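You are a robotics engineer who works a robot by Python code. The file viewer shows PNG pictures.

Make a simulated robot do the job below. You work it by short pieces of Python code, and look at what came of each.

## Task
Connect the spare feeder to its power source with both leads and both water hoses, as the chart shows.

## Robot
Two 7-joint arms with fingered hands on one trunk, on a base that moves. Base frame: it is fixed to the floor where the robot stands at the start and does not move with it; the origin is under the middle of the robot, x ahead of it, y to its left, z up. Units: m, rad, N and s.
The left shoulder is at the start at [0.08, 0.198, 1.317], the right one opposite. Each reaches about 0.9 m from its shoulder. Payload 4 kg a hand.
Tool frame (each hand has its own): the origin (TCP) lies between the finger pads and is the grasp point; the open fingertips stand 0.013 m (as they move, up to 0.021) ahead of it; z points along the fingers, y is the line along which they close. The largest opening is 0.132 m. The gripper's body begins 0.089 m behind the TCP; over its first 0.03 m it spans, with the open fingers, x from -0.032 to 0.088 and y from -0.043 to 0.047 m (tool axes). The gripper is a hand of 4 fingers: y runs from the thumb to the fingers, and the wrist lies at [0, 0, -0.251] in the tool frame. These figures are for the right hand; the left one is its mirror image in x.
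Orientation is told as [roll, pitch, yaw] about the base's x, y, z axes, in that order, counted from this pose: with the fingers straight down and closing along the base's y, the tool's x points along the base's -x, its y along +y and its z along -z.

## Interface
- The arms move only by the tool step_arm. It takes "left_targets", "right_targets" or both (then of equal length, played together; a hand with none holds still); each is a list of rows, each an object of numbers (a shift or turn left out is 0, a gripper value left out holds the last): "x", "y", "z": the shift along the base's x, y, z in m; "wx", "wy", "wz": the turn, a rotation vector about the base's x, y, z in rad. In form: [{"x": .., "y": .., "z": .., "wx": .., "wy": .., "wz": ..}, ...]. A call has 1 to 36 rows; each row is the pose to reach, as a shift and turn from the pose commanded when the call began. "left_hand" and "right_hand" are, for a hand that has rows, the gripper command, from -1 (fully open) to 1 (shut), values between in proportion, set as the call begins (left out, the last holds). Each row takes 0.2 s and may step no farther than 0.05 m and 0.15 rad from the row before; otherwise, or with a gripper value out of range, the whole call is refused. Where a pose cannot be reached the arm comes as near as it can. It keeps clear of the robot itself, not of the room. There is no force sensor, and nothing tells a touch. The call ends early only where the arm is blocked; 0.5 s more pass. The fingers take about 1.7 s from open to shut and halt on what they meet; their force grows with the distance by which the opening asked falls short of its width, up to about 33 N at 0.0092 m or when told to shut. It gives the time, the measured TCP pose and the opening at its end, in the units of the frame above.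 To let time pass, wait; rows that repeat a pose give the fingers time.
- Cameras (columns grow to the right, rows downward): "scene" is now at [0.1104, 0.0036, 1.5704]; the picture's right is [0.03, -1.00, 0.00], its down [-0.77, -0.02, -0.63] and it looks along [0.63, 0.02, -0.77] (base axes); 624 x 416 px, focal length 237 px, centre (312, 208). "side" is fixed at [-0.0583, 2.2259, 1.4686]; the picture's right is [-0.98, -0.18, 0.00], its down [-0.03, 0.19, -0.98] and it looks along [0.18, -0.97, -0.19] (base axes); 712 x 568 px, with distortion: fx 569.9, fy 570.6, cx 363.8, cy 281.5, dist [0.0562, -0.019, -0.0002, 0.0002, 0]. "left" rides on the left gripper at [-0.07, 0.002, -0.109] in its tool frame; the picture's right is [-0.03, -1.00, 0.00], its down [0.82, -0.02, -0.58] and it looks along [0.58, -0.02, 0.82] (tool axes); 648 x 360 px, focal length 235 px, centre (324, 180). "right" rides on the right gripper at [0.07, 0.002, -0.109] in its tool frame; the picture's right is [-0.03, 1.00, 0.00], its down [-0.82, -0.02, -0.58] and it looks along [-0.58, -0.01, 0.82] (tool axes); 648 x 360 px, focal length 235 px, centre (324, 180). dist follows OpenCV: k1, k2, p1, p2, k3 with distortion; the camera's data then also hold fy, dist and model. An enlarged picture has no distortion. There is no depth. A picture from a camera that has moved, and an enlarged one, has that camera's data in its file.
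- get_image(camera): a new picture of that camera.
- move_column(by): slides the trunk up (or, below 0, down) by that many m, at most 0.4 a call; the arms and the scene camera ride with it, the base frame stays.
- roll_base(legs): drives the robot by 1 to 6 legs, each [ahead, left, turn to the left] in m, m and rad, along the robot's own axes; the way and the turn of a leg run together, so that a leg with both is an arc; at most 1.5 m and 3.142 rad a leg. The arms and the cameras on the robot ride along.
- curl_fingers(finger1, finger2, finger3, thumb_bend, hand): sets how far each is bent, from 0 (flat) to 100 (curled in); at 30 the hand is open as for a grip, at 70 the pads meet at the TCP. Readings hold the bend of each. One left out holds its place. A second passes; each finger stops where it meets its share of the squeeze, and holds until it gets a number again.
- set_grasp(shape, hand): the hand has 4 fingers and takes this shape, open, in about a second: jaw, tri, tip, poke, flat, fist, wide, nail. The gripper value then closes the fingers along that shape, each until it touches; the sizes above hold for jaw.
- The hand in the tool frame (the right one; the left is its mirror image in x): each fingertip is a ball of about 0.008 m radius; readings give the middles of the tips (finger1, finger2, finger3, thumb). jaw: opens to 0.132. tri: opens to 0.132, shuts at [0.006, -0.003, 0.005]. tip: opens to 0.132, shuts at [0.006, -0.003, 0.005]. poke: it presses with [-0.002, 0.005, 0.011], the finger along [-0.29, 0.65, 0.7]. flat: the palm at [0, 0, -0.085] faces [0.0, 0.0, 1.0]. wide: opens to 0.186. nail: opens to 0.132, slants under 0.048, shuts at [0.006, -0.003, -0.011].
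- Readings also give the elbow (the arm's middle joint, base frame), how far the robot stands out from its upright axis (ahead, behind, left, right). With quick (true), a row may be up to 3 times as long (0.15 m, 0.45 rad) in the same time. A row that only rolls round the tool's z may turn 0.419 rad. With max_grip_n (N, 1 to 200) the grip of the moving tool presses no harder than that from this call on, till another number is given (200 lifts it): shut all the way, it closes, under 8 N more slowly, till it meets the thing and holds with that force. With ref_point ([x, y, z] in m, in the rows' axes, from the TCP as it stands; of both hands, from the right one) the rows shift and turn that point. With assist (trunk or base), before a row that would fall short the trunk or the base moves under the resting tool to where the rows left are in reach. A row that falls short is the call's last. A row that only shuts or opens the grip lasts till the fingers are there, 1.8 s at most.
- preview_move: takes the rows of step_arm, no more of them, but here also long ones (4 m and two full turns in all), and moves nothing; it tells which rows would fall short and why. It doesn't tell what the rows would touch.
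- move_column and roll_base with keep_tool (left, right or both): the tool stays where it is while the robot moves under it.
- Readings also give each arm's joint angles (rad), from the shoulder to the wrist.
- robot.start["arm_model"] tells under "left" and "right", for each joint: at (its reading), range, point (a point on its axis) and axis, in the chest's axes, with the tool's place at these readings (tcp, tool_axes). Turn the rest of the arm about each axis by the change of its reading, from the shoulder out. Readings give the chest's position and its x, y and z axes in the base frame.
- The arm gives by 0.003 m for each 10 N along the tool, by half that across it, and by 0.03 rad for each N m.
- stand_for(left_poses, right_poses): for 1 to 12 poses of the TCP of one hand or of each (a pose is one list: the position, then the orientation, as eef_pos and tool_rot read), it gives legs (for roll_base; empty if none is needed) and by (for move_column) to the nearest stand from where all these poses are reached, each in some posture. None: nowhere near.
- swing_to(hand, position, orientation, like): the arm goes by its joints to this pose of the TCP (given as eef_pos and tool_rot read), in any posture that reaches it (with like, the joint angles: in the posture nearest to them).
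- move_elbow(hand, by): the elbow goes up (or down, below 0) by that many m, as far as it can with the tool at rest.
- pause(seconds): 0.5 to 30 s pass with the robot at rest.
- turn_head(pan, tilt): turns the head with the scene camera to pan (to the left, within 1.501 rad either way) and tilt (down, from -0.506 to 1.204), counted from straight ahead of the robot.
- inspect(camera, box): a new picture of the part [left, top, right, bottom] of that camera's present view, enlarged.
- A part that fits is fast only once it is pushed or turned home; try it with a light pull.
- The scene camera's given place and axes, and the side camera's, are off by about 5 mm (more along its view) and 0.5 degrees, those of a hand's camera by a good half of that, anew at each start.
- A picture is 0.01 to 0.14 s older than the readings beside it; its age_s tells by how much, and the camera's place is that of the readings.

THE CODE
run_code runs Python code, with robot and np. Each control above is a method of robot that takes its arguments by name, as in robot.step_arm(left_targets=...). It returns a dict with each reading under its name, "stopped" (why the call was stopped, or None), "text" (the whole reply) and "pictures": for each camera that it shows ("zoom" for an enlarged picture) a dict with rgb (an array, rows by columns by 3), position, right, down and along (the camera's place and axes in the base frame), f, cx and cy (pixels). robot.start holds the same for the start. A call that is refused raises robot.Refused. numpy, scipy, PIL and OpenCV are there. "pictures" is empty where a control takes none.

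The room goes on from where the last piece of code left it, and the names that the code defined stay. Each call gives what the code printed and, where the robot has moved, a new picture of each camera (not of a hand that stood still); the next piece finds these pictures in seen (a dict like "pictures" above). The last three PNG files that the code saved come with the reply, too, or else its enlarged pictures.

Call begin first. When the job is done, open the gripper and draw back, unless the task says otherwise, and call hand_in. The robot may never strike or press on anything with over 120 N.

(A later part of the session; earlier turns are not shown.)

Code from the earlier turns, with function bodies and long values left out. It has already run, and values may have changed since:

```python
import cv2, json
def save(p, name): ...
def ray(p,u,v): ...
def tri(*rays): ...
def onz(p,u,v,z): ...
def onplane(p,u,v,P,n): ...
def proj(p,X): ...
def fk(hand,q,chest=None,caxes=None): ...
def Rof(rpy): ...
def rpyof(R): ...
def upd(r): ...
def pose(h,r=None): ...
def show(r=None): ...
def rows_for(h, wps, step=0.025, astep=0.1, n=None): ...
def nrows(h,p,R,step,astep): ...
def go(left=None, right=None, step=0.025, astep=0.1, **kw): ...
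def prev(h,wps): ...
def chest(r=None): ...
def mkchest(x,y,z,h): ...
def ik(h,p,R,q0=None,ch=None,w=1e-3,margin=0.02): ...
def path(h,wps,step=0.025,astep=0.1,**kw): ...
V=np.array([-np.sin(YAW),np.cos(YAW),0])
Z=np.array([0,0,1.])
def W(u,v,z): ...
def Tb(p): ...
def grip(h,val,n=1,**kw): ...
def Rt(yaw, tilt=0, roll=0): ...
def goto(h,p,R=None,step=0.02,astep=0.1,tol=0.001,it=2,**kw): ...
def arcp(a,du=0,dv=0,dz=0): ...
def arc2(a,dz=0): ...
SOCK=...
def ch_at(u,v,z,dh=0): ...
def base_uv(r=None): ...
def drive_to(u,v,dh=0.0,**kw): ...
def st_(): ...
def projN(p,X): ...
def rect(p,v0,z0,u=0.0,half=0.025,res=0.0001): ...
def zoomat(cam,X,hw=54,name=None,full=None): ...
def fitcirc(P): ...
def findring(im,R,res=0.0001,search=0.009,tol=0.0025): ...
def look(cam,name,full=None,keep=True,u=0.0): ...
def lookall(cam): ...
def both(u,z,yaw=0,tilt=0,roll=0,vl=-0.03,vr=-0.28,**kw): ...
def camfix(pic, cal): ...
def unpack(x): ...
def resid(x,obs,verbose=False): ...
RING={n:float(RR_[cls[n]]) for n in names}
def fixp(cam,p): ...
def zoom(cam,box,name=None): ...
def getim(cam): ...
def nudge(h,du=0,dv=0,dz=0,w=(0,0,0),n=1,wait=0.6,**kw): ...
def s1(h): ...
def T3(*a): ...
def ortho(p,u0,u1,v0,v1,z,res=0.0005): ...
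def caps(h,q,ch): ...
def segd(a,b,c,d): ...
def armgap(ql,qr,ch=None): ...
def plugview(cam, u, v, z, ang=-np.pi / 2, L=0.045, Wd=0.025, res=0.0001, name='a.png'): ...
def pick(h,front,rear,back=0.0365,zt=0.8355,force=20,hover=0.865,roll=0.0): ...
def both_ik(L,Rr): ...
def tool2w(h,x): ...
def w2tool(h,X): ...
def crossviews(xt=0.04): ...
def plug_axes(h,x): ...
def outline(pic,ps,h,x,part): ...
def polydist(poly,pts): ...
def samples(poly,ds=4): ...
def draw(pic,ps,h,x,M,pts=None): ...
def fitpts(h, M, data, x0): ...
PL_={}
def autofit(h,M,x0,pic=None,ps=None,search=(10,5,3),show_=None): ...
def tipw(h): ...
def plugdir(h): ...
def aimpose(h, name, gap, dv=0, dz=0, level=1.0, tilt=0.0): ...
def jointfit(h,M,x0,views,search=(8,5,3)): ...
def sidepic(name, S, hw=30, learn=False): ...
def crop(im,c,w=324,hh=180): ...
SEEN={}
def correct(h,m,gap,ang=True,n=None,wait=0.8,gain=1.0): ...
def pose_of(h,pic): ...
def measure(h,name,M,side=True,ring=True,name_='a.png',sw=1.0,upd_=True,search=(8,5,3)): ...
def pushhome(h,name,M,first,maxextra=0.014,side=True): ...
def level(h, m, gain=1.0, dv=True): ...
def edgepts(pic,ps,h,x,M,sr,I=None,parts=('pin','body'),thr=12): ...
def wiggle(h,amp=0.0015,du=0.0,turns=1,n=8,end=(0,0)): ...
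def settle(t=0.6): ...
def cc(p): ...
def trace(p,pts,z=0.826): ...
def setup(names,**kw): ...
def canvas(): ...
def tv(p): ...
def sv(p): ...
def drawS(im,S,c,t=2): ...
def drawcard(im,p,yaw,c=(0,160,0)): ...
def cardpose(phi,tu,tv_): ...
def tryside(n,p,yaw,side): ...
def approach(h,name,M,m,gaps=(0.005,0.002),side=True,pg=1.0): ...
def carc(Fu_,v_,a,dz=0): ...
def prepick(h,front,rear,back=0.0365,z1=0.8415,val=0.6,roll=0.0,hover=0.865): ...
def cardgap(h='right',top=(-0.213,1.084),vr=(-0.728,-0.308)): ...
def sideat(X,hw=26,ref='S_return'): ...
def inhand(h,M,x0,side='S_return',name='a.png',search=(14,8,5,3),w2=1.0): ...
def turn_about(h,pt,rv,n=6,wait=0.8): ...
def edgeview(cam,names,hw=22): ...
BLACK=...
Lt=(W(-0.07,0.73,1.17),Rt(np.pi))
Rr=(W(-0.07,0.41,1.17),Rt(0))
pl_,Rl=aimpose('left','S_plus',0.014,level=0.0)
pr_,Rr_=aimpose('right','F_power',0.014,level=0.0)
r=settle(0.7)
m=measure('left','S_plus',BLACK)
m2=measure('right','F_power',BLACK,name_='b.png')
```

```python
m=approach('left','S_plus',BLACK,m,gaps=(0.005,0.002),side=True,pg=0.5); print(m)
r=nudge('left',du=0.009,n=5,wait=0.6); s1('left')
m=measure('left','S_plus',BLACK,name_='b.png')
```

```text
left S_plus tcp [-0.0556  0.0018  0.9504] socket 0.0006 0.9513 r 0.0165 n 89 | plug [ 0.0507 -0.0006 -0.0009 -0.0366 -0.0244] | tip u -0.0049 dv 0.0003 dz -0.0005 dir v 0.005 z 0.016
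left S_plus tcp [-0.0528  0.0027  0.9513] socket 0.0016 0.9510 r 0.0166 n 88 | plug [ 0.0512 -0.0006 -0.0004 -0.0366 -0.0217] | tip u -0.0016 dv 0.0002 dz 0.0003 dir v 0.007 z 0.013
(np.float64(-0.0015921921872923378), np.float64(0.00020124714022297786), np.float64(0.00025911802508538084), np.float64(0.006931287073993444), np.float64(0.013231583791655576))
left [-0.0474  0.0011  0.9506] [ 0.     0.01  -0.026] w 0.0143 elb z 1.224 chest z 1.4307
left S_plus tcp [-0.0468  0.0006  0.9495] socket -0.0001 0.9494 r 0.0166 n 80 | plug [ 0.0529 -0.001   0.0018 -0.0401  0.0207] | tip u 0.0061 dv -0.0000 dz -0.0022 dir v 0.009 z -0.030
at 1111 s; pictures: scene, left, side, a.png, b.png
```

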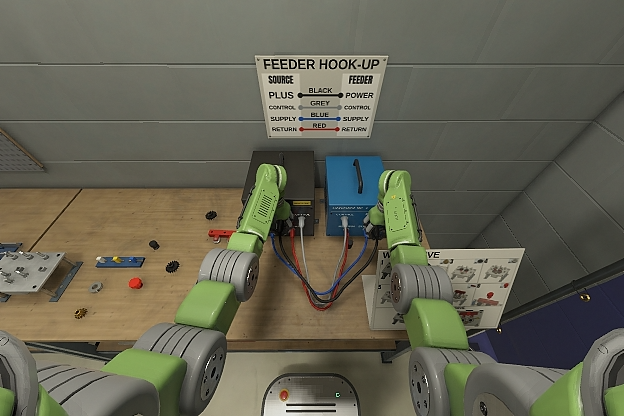

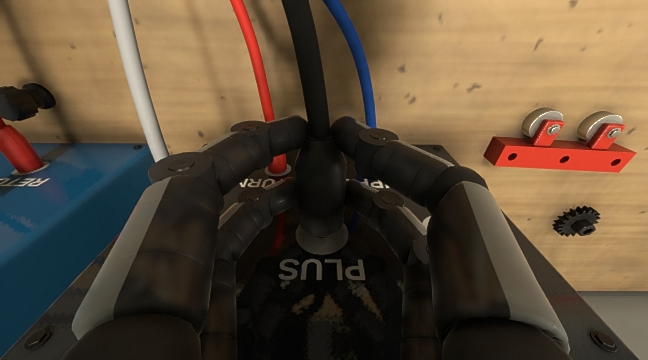

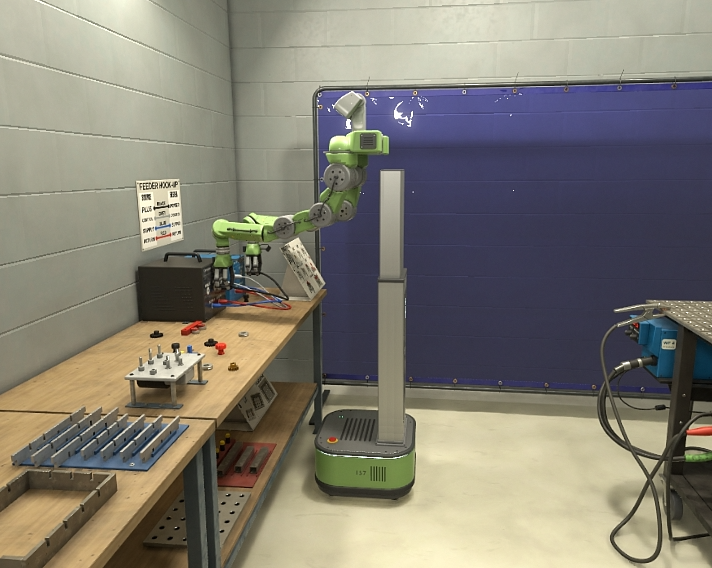

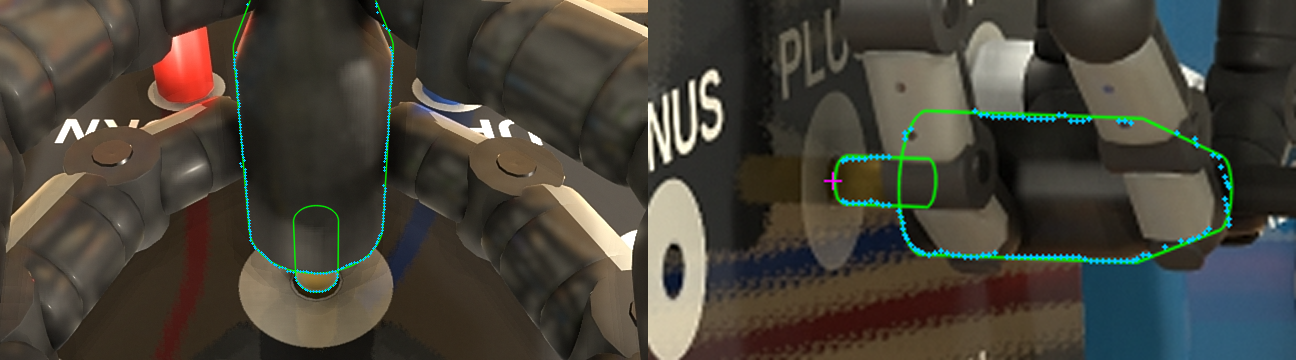

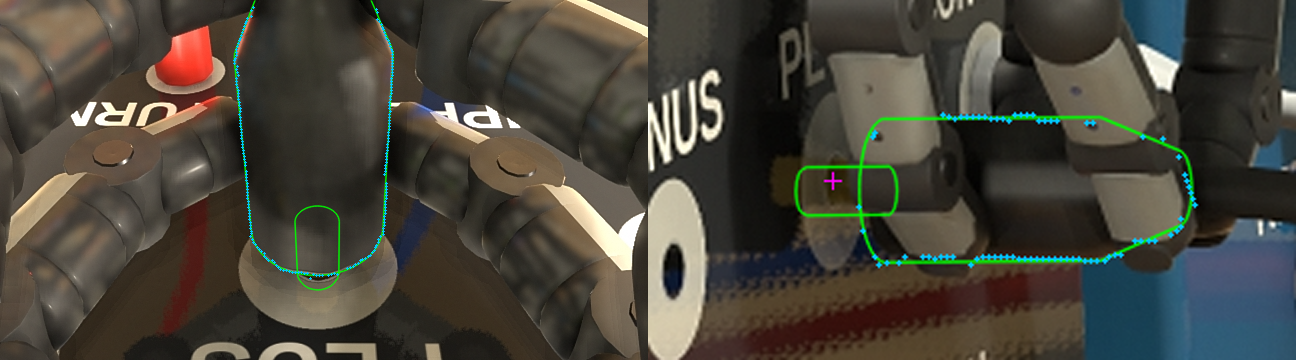

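```python
XL=np.array([0.0515,-0.0007,-0.0002,-0.037,-0.018]); PL_['left']=XL.copy()
r=grip('left',1.0,max_grip_n=22); r=settle(0.6); cmd=0.0074
for i in range(3):
    r=nudge('left',du=0.003,n=2,wait=0.6); cmd+=0.003; s1('left')
    m=measure('left','S_plus',BLACK,name_='abc'[i]+'.png',upd_=False,search=(5,3))
print(cmd,r['left_fingertips'])
```

```text
left [-0.0428  0.0006  0.9502] [ 0.     0.009 -0.024] w 0.0139 elb z 1.225 chest z 1.4307
left S_plus tcp [-0.0429  0.0008  0.9507] socket 0.0007 0.9504 r 0.0167 n 80 | plug [ 0.053  -0.0012  0.0023 -0.0443  0.032 ] | tip u 0.0100 dv -0.0002 dz -0.0026 dir v 0.016 z -0.043
left [-0.0413  0.0003  0.9504] [ 0.     0.011 -0.024] w 0.0139 elb z 1.230 chest z 1.4309
left S_plus tcp [-0.0435  0.0003  0.9506] socket 0.0002 0.9493 r 0.0169 n 80 | plug [ 0.0533 -0.0014  0.0016 -0.0468  0.0014] | tip u 0.0098 dv -0.0001 dz -0.0009 dir v 0.018 z -0.013
left [-0.041   0.0018  0.9494] [-0.002  0.011 -0.026] w 0.0139 elb z 1.231 chest z 1.4294
left S_plus tcp [-0.0418  0.0022  0.9493] socket 0.0022 0.9493 r 0.0168 n 80 | plug [ 0.0529 -0.0013  0.0009 -0.0462  0.0017] | tip u 0.0111 dv -0.0001 dz -0.0014 dir v 0.018 z -0.012
0.016399999999999998 [[-0.0183, 0.0136, 0.0047], [0.0181, 0.0168, 0.0051], [0.0183, -0.0162, 0.0045], [-0.0182, -0.0104, 0.0049]]
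at 1116 s; pictures: scene, left, side, a.png, b.png, c.png
```

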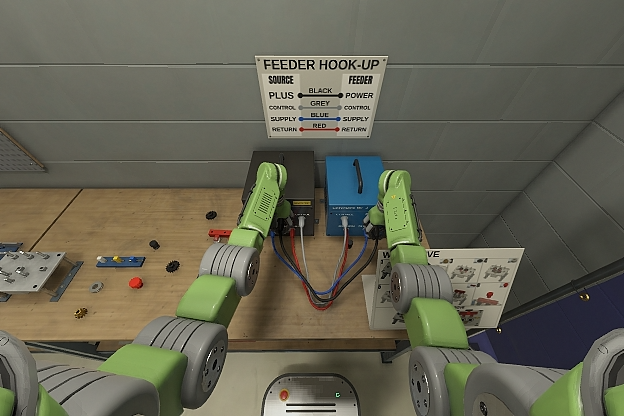

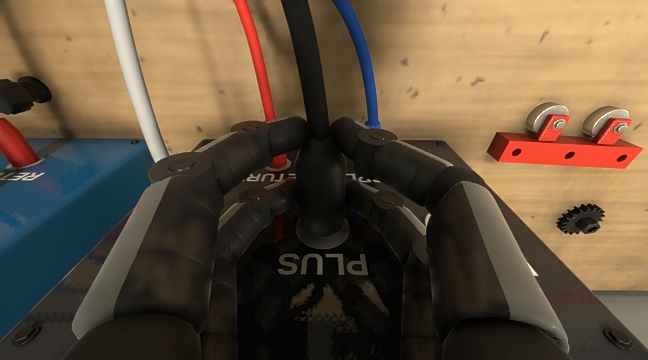

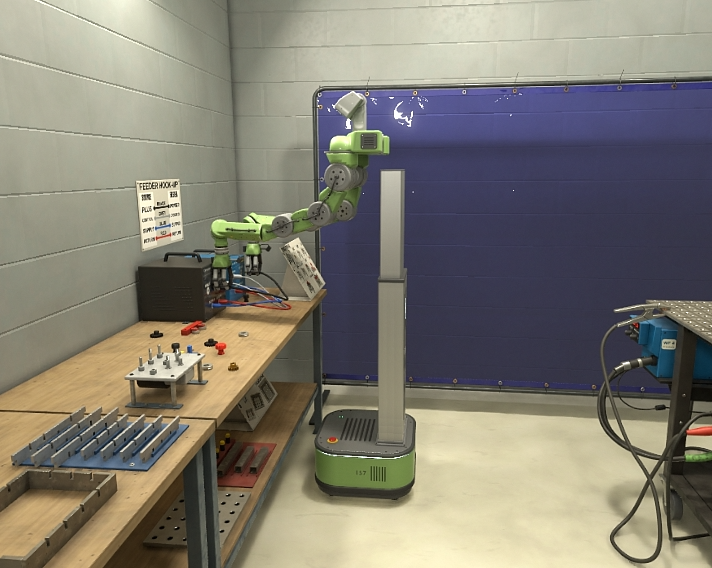

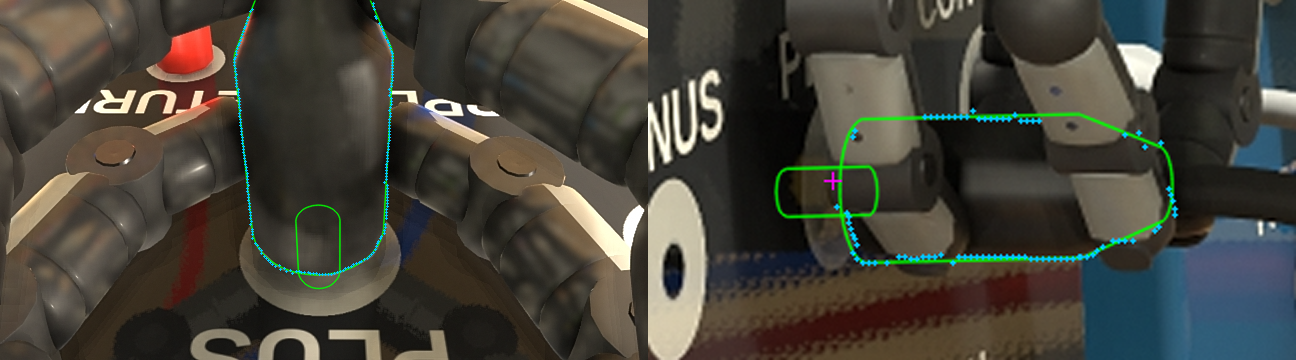

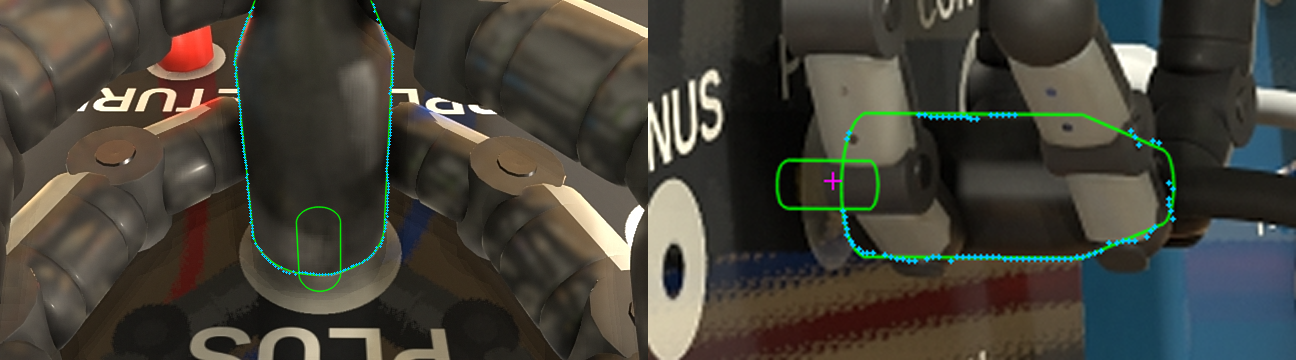

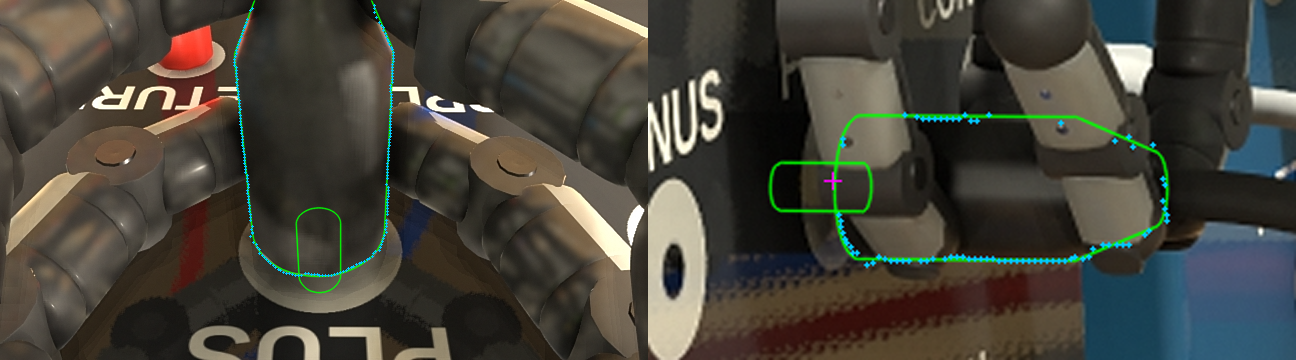

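```python
r=nudge('left',dz=0.0008,dv=0.0005,n=1,wait=0.5)
for i in range(2):
    r=wiggle('left',0.0012,du=0.002); cmd+=0.002; s1('left')
    m=measure('left','S_plus',BLACK,name_='ab'[i]+'.png',upd_=False,search=(5,3))
print(cmd,r['left_fingertips'])
```

```text
left [-0.0388  0.0008  0.9502] [-0.001  0.018 -0.029] w 0.0138 elb z 1.232 chest z 1.4307
left S_plus tcp [-0.041   0.001   0.9496] socket 0.0003 0.9493 r 0.0167 n 80 | plug [ 0.0529 -0.0009  0.0011 -0.0398  0.0044] | tip u 0.0119 dv -0.0001 dz -0.0016 dir v 0.008 z -0.021
left [-0.0377  0.0015  0.949 ] [ 0.001  0.016 -0.028] w 0.0138 elb z 1.235 chest z 1.4307
left S_plus tcp [-0.0383  0.0014  0.9505] socket 0.0009 0.9502 r 0.0167 n 80 | plug [ 0.0526 -0.0011  0.0014 -0.0425  0.016 ] | tip u 0.0143 dv -0.0001 dz -0.0019 dir v 0.012 z -0.032
0.0204 [[-0.0183, 0.0139, 0.0045], [0.0183, 0.0176, 0.0055], [0.0183, -0.0162, 0.0045], [-0.0182, -0.0104, 0.0049]]
at 1122 s; pictures: scene, left, side, a.png, b.png
```

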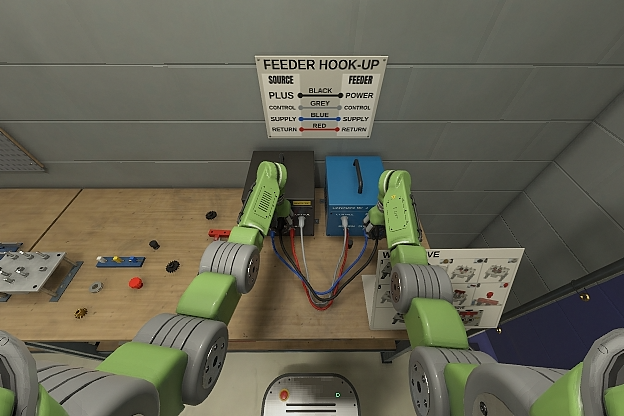

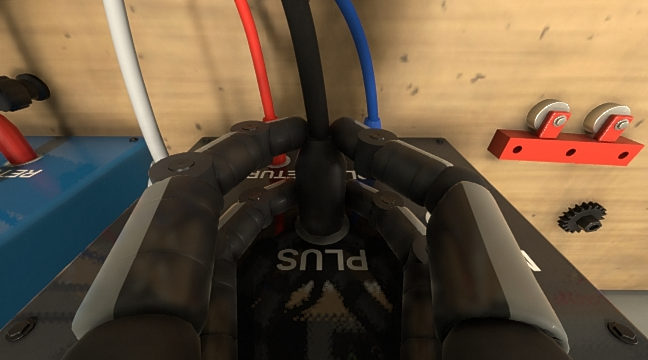

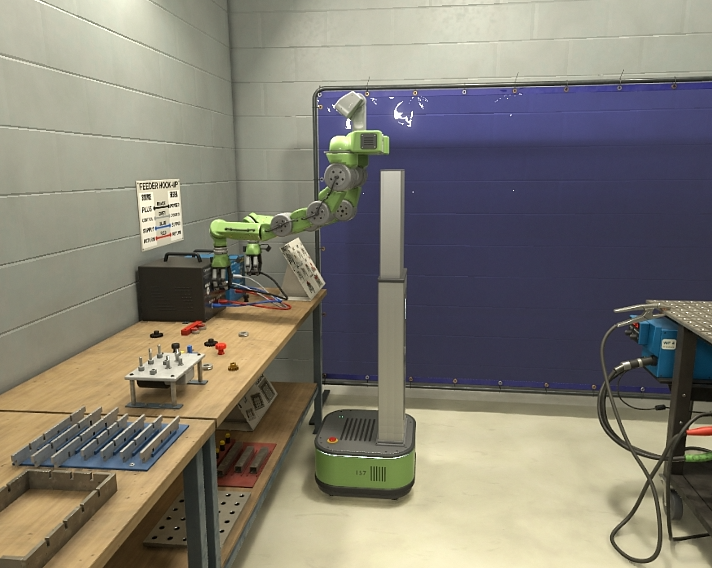

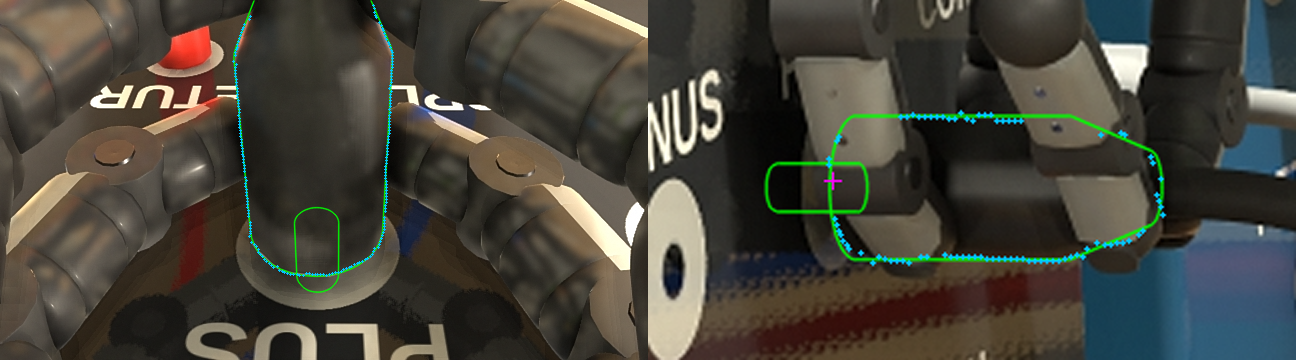

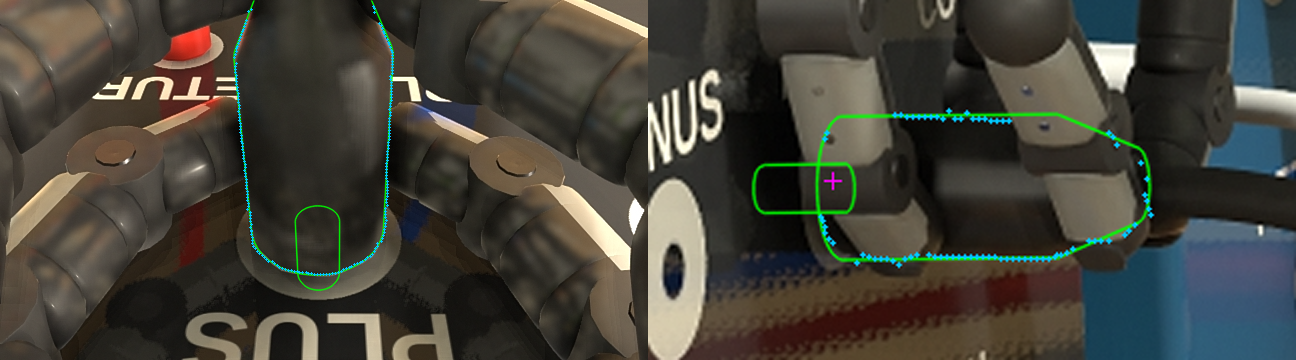

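```python
def rimgap(h,name,M,nm=None):
    # distance on the panel between the ring's upper edge and the plug body's upper rim, as seen by the hand camera
    pic=zoom(h,[284,190,364,270]); v0,z0=SEEN.get(name,SOCK[name]); im=rect(pic,v0,z0)
    if nm: save(cv2.convertScaleAbs(np.asarray(pic['rgb']),alpha=1.8),nm)
r=turn_about('left',[0.0,0,0.0],-0.018*V+0.01*Z,n=2,wait=0.5)
for i in range(2):
    r=wiggle('left',0.0012,du=0.002); cmd+=0.002; s1('left')
    m=measure('left','S_plus',BLACK,name_='ab'[i]+'.png',upd_=False,search=(5,3))
print(cmd,r['left_fingertips'])
```

```text
left [-0.0363  0.0007  0.9495] [-0.001  0.006 -0.023] w 0.0138 elb z 1.231 chest z 1.4307
left S_plus tcp [-0.0374  0.003   0.9501] socket 0.0023 0.9493 r 0.0168 n 80 | plug [ 0.053  -0.0006  0.0018 -0.0347  0.0123] | tip u 0.0156 dv -0.0001 dz -0.0013 dir v 0.010 z -0.017
left [-0.0362  0.0007  0.9494] [-0.004  0.009 -0.022] w 0.0138 elb z 1.232 chest z 1.4301
left S_plus tcp [-0.036   0.0022  0.9488] socket 0.0016 0.9493 r 0.0166 n 80 | plug [ 0.0525 -0.0005  0.0015 -0.034   0.0231] | tip u 0.0165 dv -0.0001 dz -0.0025 dir v 0.010 z -0.032
0.024400000000000005 [[-0.0183, 0.0139, 0.0045], [0.0183, 0.0176, 0.0055], [0.0179, -0.0161, 0.0043], [-0.0182, -0.0104, 0.0049]]
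at 1128 s; pictures: scene, side, a.png, b.png
```

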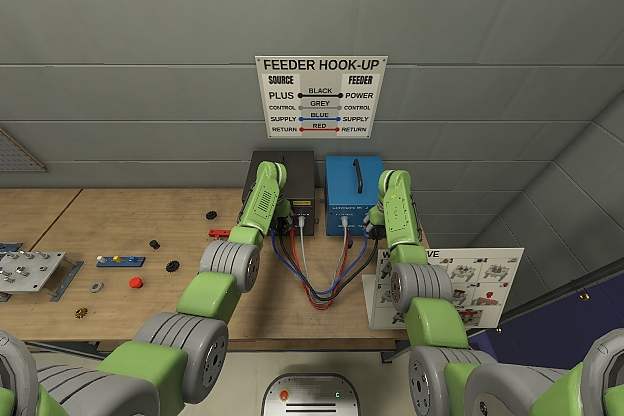

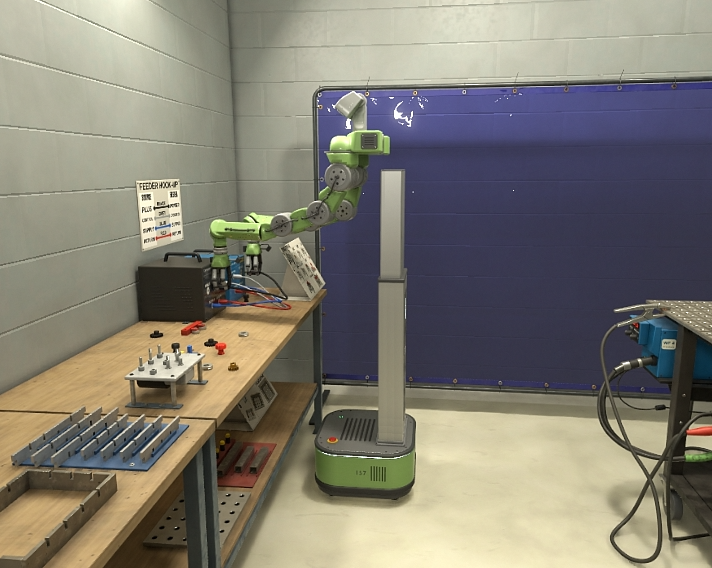

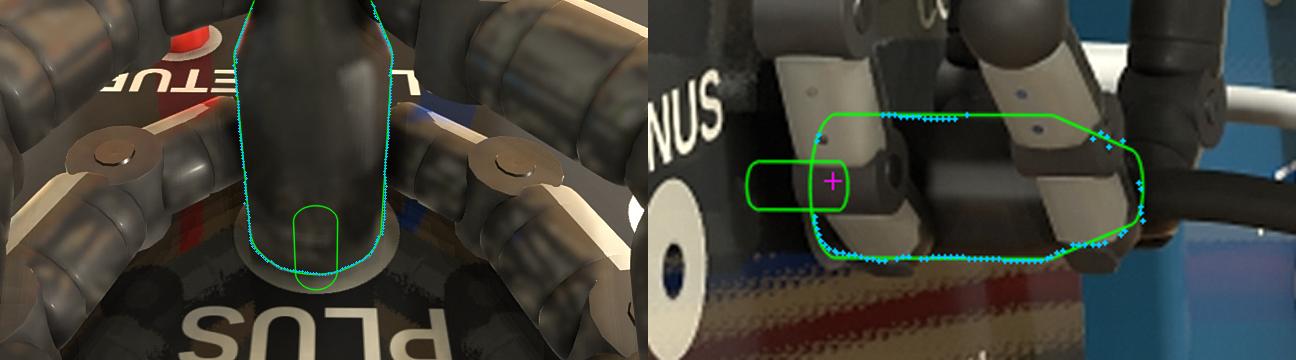

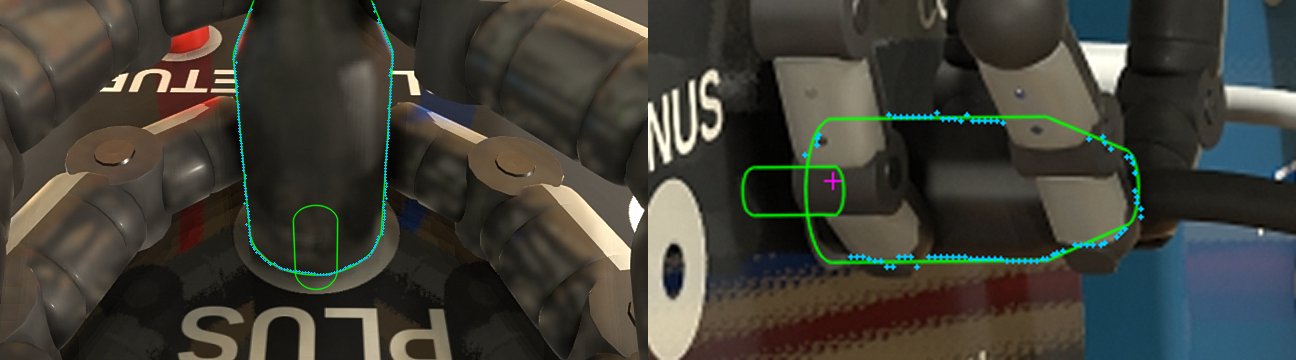

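```python
r=nudge('left',du=-0.008,n=4,wait=0.6); s1('left')
r=grip('left',0.46); r=settle(0.8); s1('left')
p=Tb(pose('left')[0])
r=goto('left',W(-0.0415,0.0012,0.9515),Rt(np.pi-0.01),step=0.002); s1('left')
x=inhand('left',BLACK,np.array([0.056,0,0.002,-0.01,0.0]),side='S_plus',name='a.png',search=(8,5,3))
r=grip('left',1.0,max_grip_n=22); r=settle(0.8); s1('left'); print(r['left_fingertips'])
PL_['left']=x
m=measure('left','S_plus',BLACK,name_='b.png',upd_=False,search=(5,3))
```

```text
left [-0.0367  0.0008  0.9497] [-0.002  0.    -0.023] w 0.0138 elb z 1.228 chest z 1.4306
left [-0.0361  0.0017  0.9508] [-0.002 -0.007 -0.022] w 0.035 elb z 1.226 chest z 1.4306
left [-0.0418  0.002   0.9508] [ 0.     0.003 -0.005] w 0.035 elb z 1.227 chest z 1.4306
left plug [ 0.0582  0.0005  0.0027 -0.0252  0.0016] axis z at front pinch 0.0026 y 0.0015
left [-0.042   0.0017  0.9504] [ 0.     0.008 -0.011] w 0.0084 elb z 1.225 chest z 1.4306
[[-0.0178, 0.0146, 0.0053], [0.0173, 0.0192, 0.005], [0.0182, -0.0162, 0.0039], [-0.0181, -0.0078, 0.0048]]
left S_plus tcp [-0.0414  0.0017  0.9503] socket 0.0012 0.9499 r 0.0166 n 80 | plug [ 0.0585 -0.0002  0.0033 -0.0364  0.0369] | tip u 0.0170 dv 0.0001 dz -0.0034 dir v 0.026 z -0.045
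at 1138 s; pictures: scene, left, side, a.png, b.png
```

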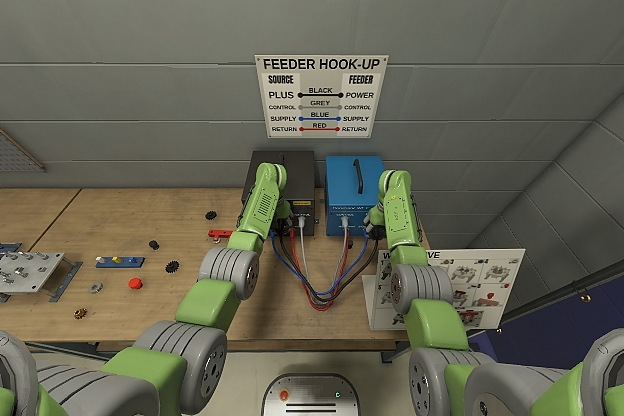

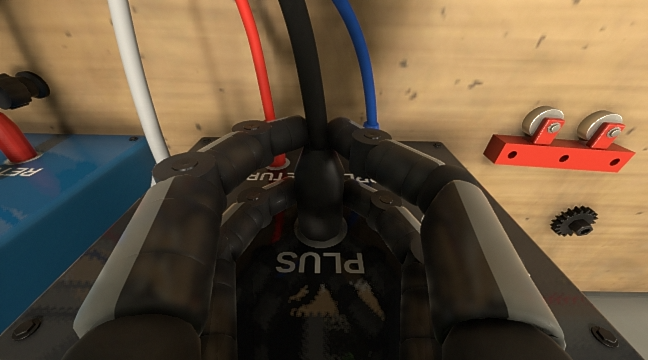

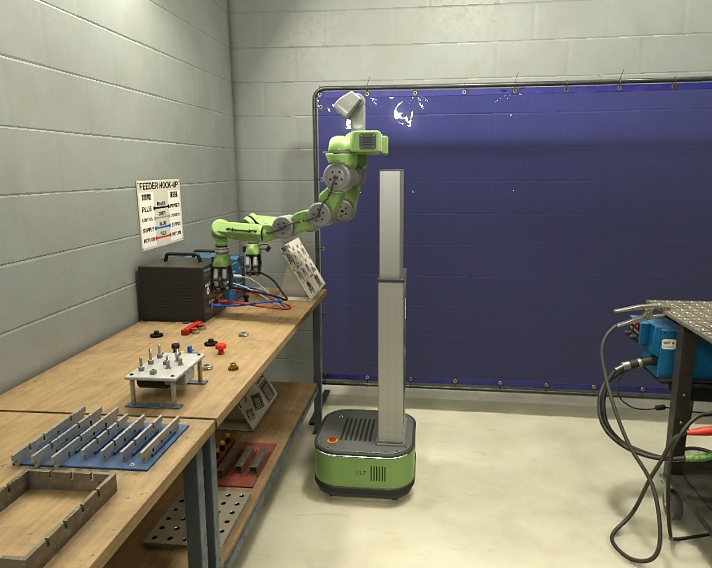

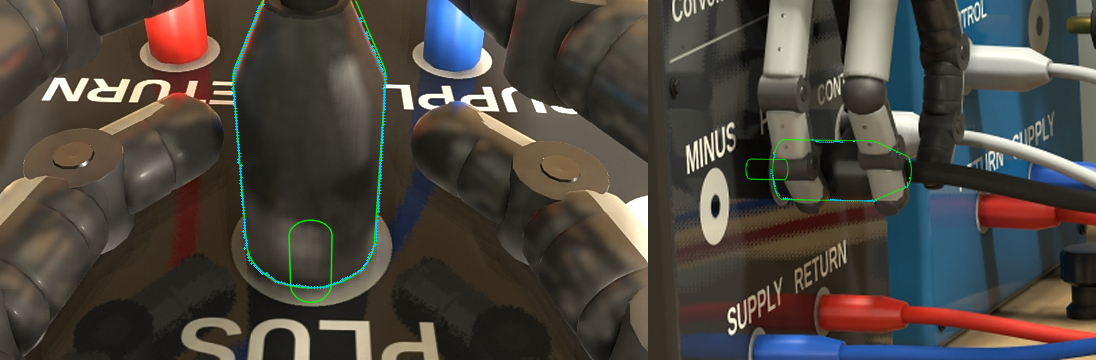

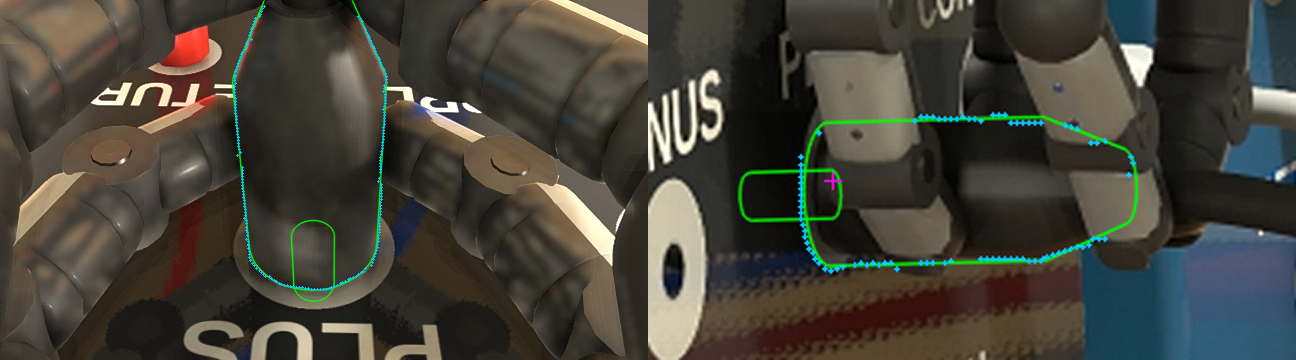

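```python
def ringshot(h): return cv2.convertScaleAbs(np.asarray(zoom(h,[294,205,348,259])['rgb']),alpha=1.6)[:,140:510]
i0=ringshot('left')
r=nudge('left',du=0.005,dz=0.0007,n=3,wait=0.5)
r=wiggle('left',0.0012,du=0.003); s1('left'); i1=ringshot('left')
r=nudge('left',du=-0.008,n=4,wait=0.6); s1('left'); i2=ringshot('left')
r=nudge('left',du=-0.003,n=2,wait=0.6); s1('left'); i3=ringshot('left')
r=nudge('left',du=0.003,n=2,wait=0.6); s1('left')
save(np.hstack([i0,i1,i2,i3]),'a.png')
```

```text
left [-0.0414  0.0012  0.949 ] [-0.005  0.014 -0.007] w 0.0084 elb z 1.232 chest z 1.4303
left [-0.0419  0.0005  0.9511] [-0.002  0.008 -0.009] w 0.0084 elb z 1.225 chest z 1.4296
left [-0.0435  0.0011  0.9523] [ 0.     0.006 -0.009] w 0.0084 elb z 1.224 chest z 1.4308
left [-0.0433  0.0011  0.9522] [-0.002  0.008 -0.009] w 0.0084 elb z 1.228 chest z 1.4303
at 1147 s; pictures: scene, side, a.png
```

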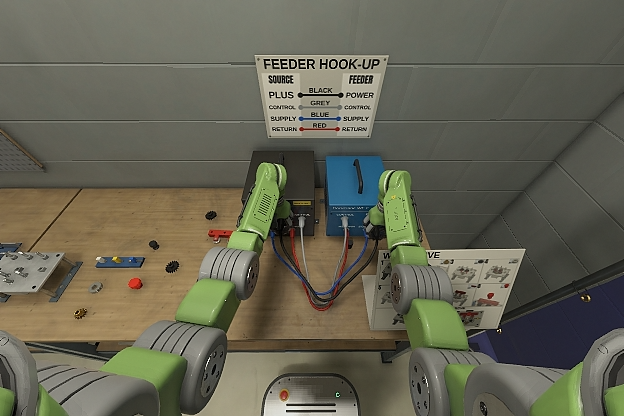

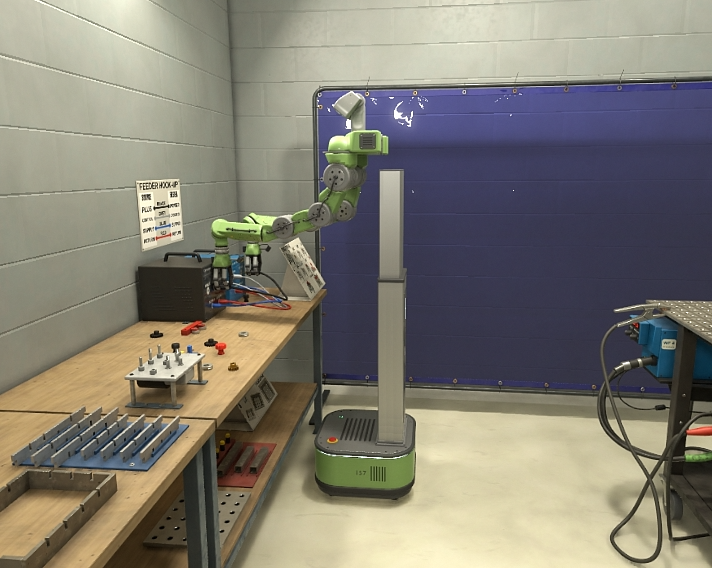

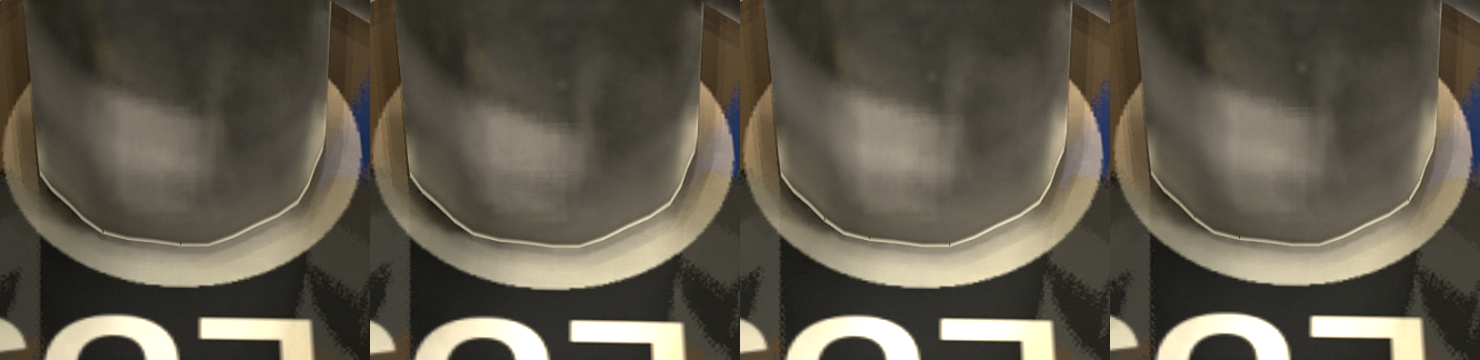

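```python
r=grip('left',0.42); r=settle(0.8)
r=nudge('left',du=-0.008,dz=0.04,n=5,wait=0.5)
r=go(left=(W(-0.055,0.05,1.085),Rt(np.pi)),step=0.02)
r=grip('left',-0.3)
r=go(left=(W(-0.006,0.085,1.10),Rt(np.pi/2)),step=0.02,astep=0.12); r=settle(0.8); s1('left')
save(edgeview('left',['S_plus','S_return','S_control']),'a.png')
zoomat('side',W(-0.03,*SOCK['S_plus']),hw=16,name='b.png');
```

```text
left off by [-0.0019  0.0035  0.0006] 0.004
left [-0.0074  0.0838  1.099 ] [ 0.002  0.    -1.567] w 0.0824 elb z 1.317 chest z 1.4287
camera [-0.0085  0.1492  1.2005]
at 1158 s; pictures: scene, left, side, a.png, b.png
```

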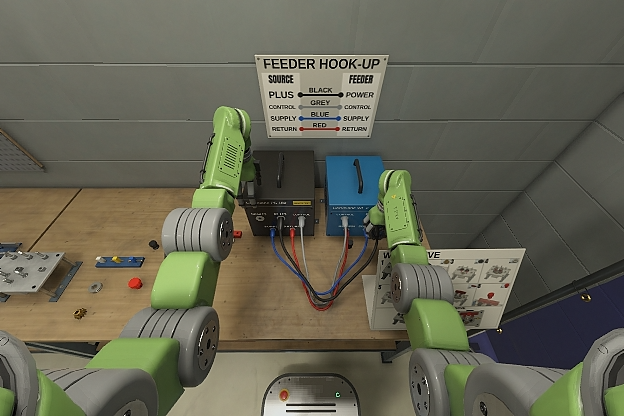

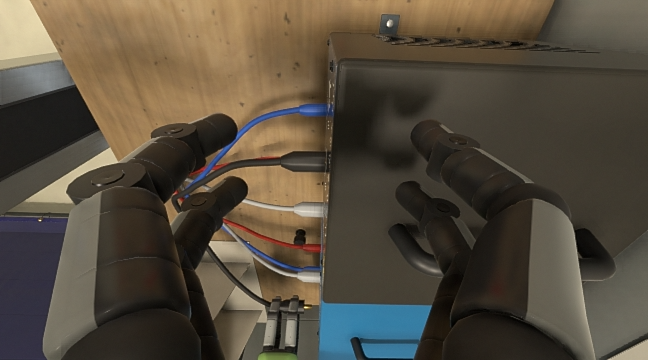

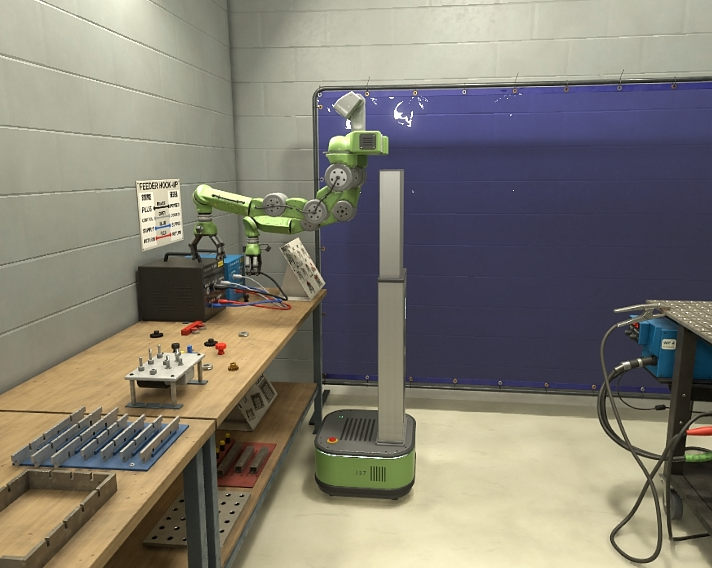

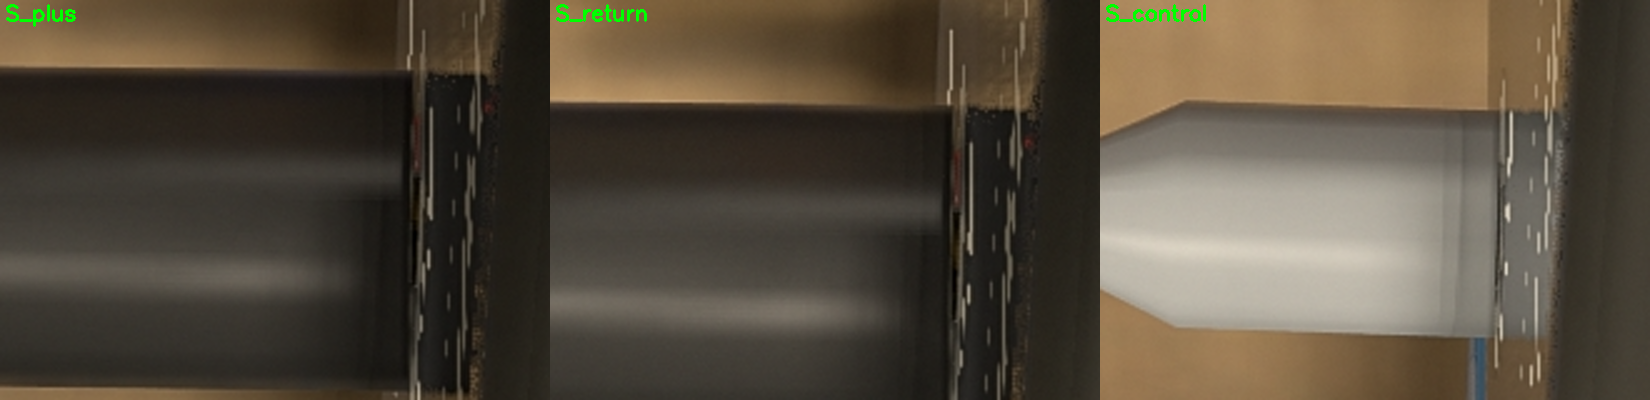

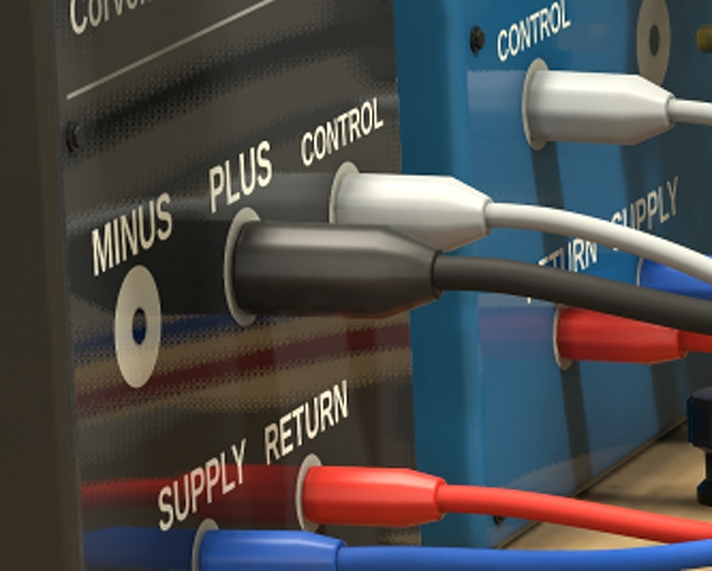

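```python
r=nudge('left',dz=0.04,du=-0.03,n=3,wait=0.5)
PL_['right']=np.array([-0.0522,-0.002,0.0008,-0.0137,0.01])
m=measure('right','F_power',BLACK,search=(6,4,3))
m=approach('right','F_power',BLACK,m,gaps=(0.005,0.002),side=True,pg=0.5); print(m)
```

```text
right F_power tcp [-0.0676 -0.3529  0.9492] socket -0.3550 0.9478 r 0.0167 n 78 | plug [-0.0524 -0.0024  0.0025 -0.0224  0.0631] | tip u -0.0152 dv -0.0002 dz -0.0011 dir v -0.020 z -0.062
right F_power tcp [-0.0578 -0.3558  0.9484] socket -0.3567 0.9474 r 0.0167 n 84 | plug [-0.0526 -0.0023  0.0024 -0.0216  0.0517] | tip u -0.0051 dv -0.0004 dz 0.0001 dir v -0.003 z -0.021
right F_power tcp [-0.0539 -0.3534  0.9486] socket -0.3559 0.9487 r 0.0167 n 83 | plug [-0.0526 -0.0027  0.0018 -0.0301  0.0398] | tip u -0.0013 dv 0.0008 dz -0.0001 dir v -0.009 z -0.007
right F_power tcp [-0.0529 -0.3544  0.9478] socket -0.3560 0.9487 r 0.0166 n 83 | plug [-0.0526 -0.0025  0.0025 -0.0249  0.0621] | tip u -0.0002 dv 0.0001 dz -0.0017 dir v -0.006 z -0.030
right F_power tcp [-0.0528 -0.3552  0.9502] socket -0.3559 0.9490 r 0.0167 n 79 | plug [-0.0526 -0.0026  0.0022 -0.028   0.0537] | tip u -0.0001 dv -0.0009 dz 0.0007 dir v -0.008 z -0.021
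right F_power tcp [-0.0536 -0.3535  0.9487] socket -0.3553 0.9485 r 0.0167 n 83 | plug [-0.0526 -0.0026  0.002  -0.0277  0.0449] | tip u -0.0009 dv 0.0003 dz -0.0002 dir v -0.007 z -0.014
(np.float64(-0.000875666536382087), np.float64(0.0002732093888716536), np.float64(-0.00022561080127847521), np.float64(-0.0072492247530887835), np.float64(-0.014302289611075669))
at 1167 s; pictures: scene, right, left, side, a.png
```

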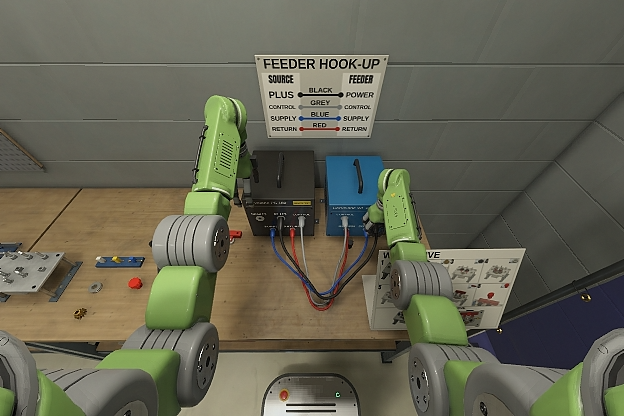

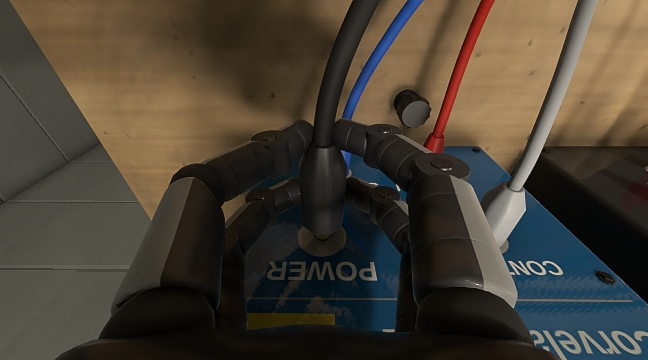

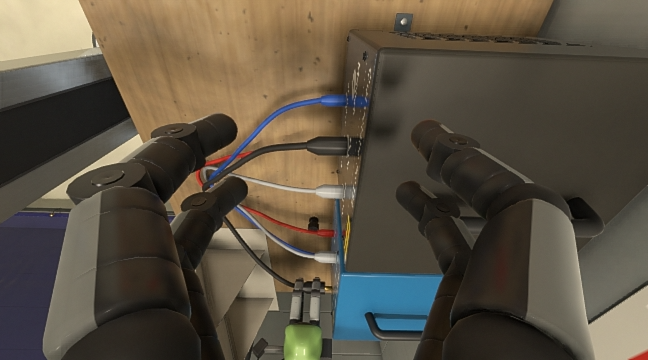

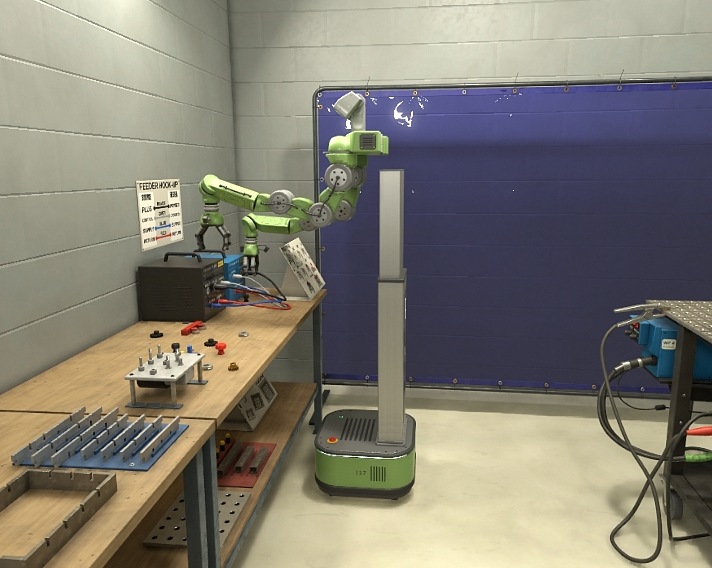

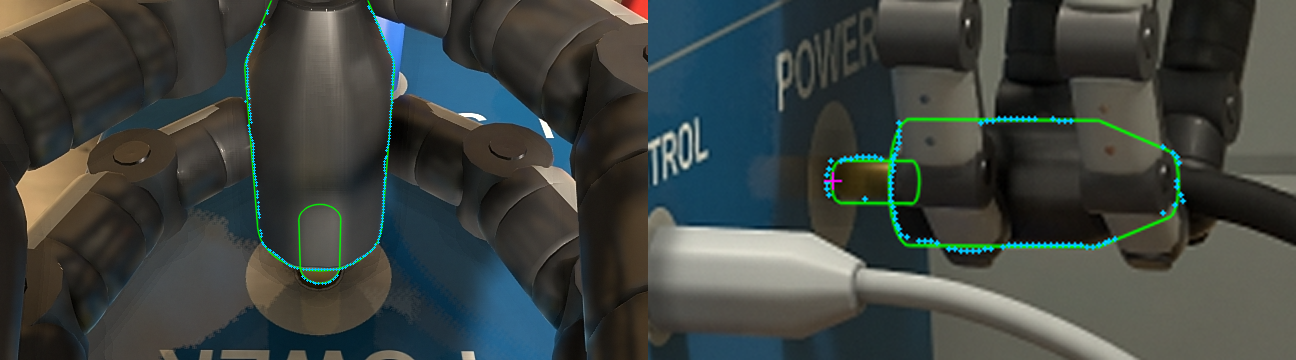

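```python
r=nudge('right',du=0.008,dz=-0.0002,n=4,wait=0.6); s1('right'); cmd=0.007
m=measure('right','F_power',BLACK,name_='a.png',upd_=False,search=(5,3))
if m[0]>0.003:
    r=grip('right',1.0,max_grip_n=22); r=settle(0.6)
    for i in range(2):
        r=nudge('right',du=0.004,n=2,wait=0.6); cmd+=0.004; s1('right')
        m=measure('right','F_power',BLACK,name_='bc'[i]+'.png',upd_=False,search=(5,3))
print(cmd,r['right_fingertips'])
```

```text
right [-0.0485 -0.3538  0.9478] [-0.003 -0.028  0.019] w 0.015 elb z 1.224 chest z 1.4295
right F_power tcp [-0.0467 -0.3527  0.9487] socket -0.3546 0.9491 r 0.0166 n 81 | plug [-0.0522 -0.0029  0.0031 -0.0363  0.0829] | tip u 0.0057 dv 0.0001 dz -0.0019 dir v -0.015 z -0.053
right [-0.0452 -0.3537  0.9497] [-0.003 -0.023  0.021] w 0.0147 elb z 1.225 chest z 1.4295
right F_power tcp [-0.0437 -0.354   0.9491] socket -0.3559 0.9481 r 0.0168 n 80 | plug [-0.0529 -0.0027  0.0032 -0.0416  0.0721] | tip u 0.0093 dv 0.0002 dz -0.0008 dir v -0.021 z -0.046
right [-0.0425 -0.3531  0.9483] [-0.003 -0.023  0.019] w 0.0146 elb z 1.224 chest z 1.4293
right F_power tcp [-0.041  -0.3533  0.9464] socket -0.3554 0.9473 r 0.0166 n 80 | plug [-0.0522 -0.0029  0.0026 -0.0439  0.0822] | tip u 0.0114 dv 0.0001 dz -0.0022 dir v -0.026 z -0.058
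0.015 [[0.018, 0.0112, 0.0033], [-0.0178, 0.0168, 0.0046], [-0.018, -0.0172, 0.004], [0.0193, -0.0089, 0.0029]]
at 1173 s; pictures: scene, right, side, a.png, b.png, c.png
```

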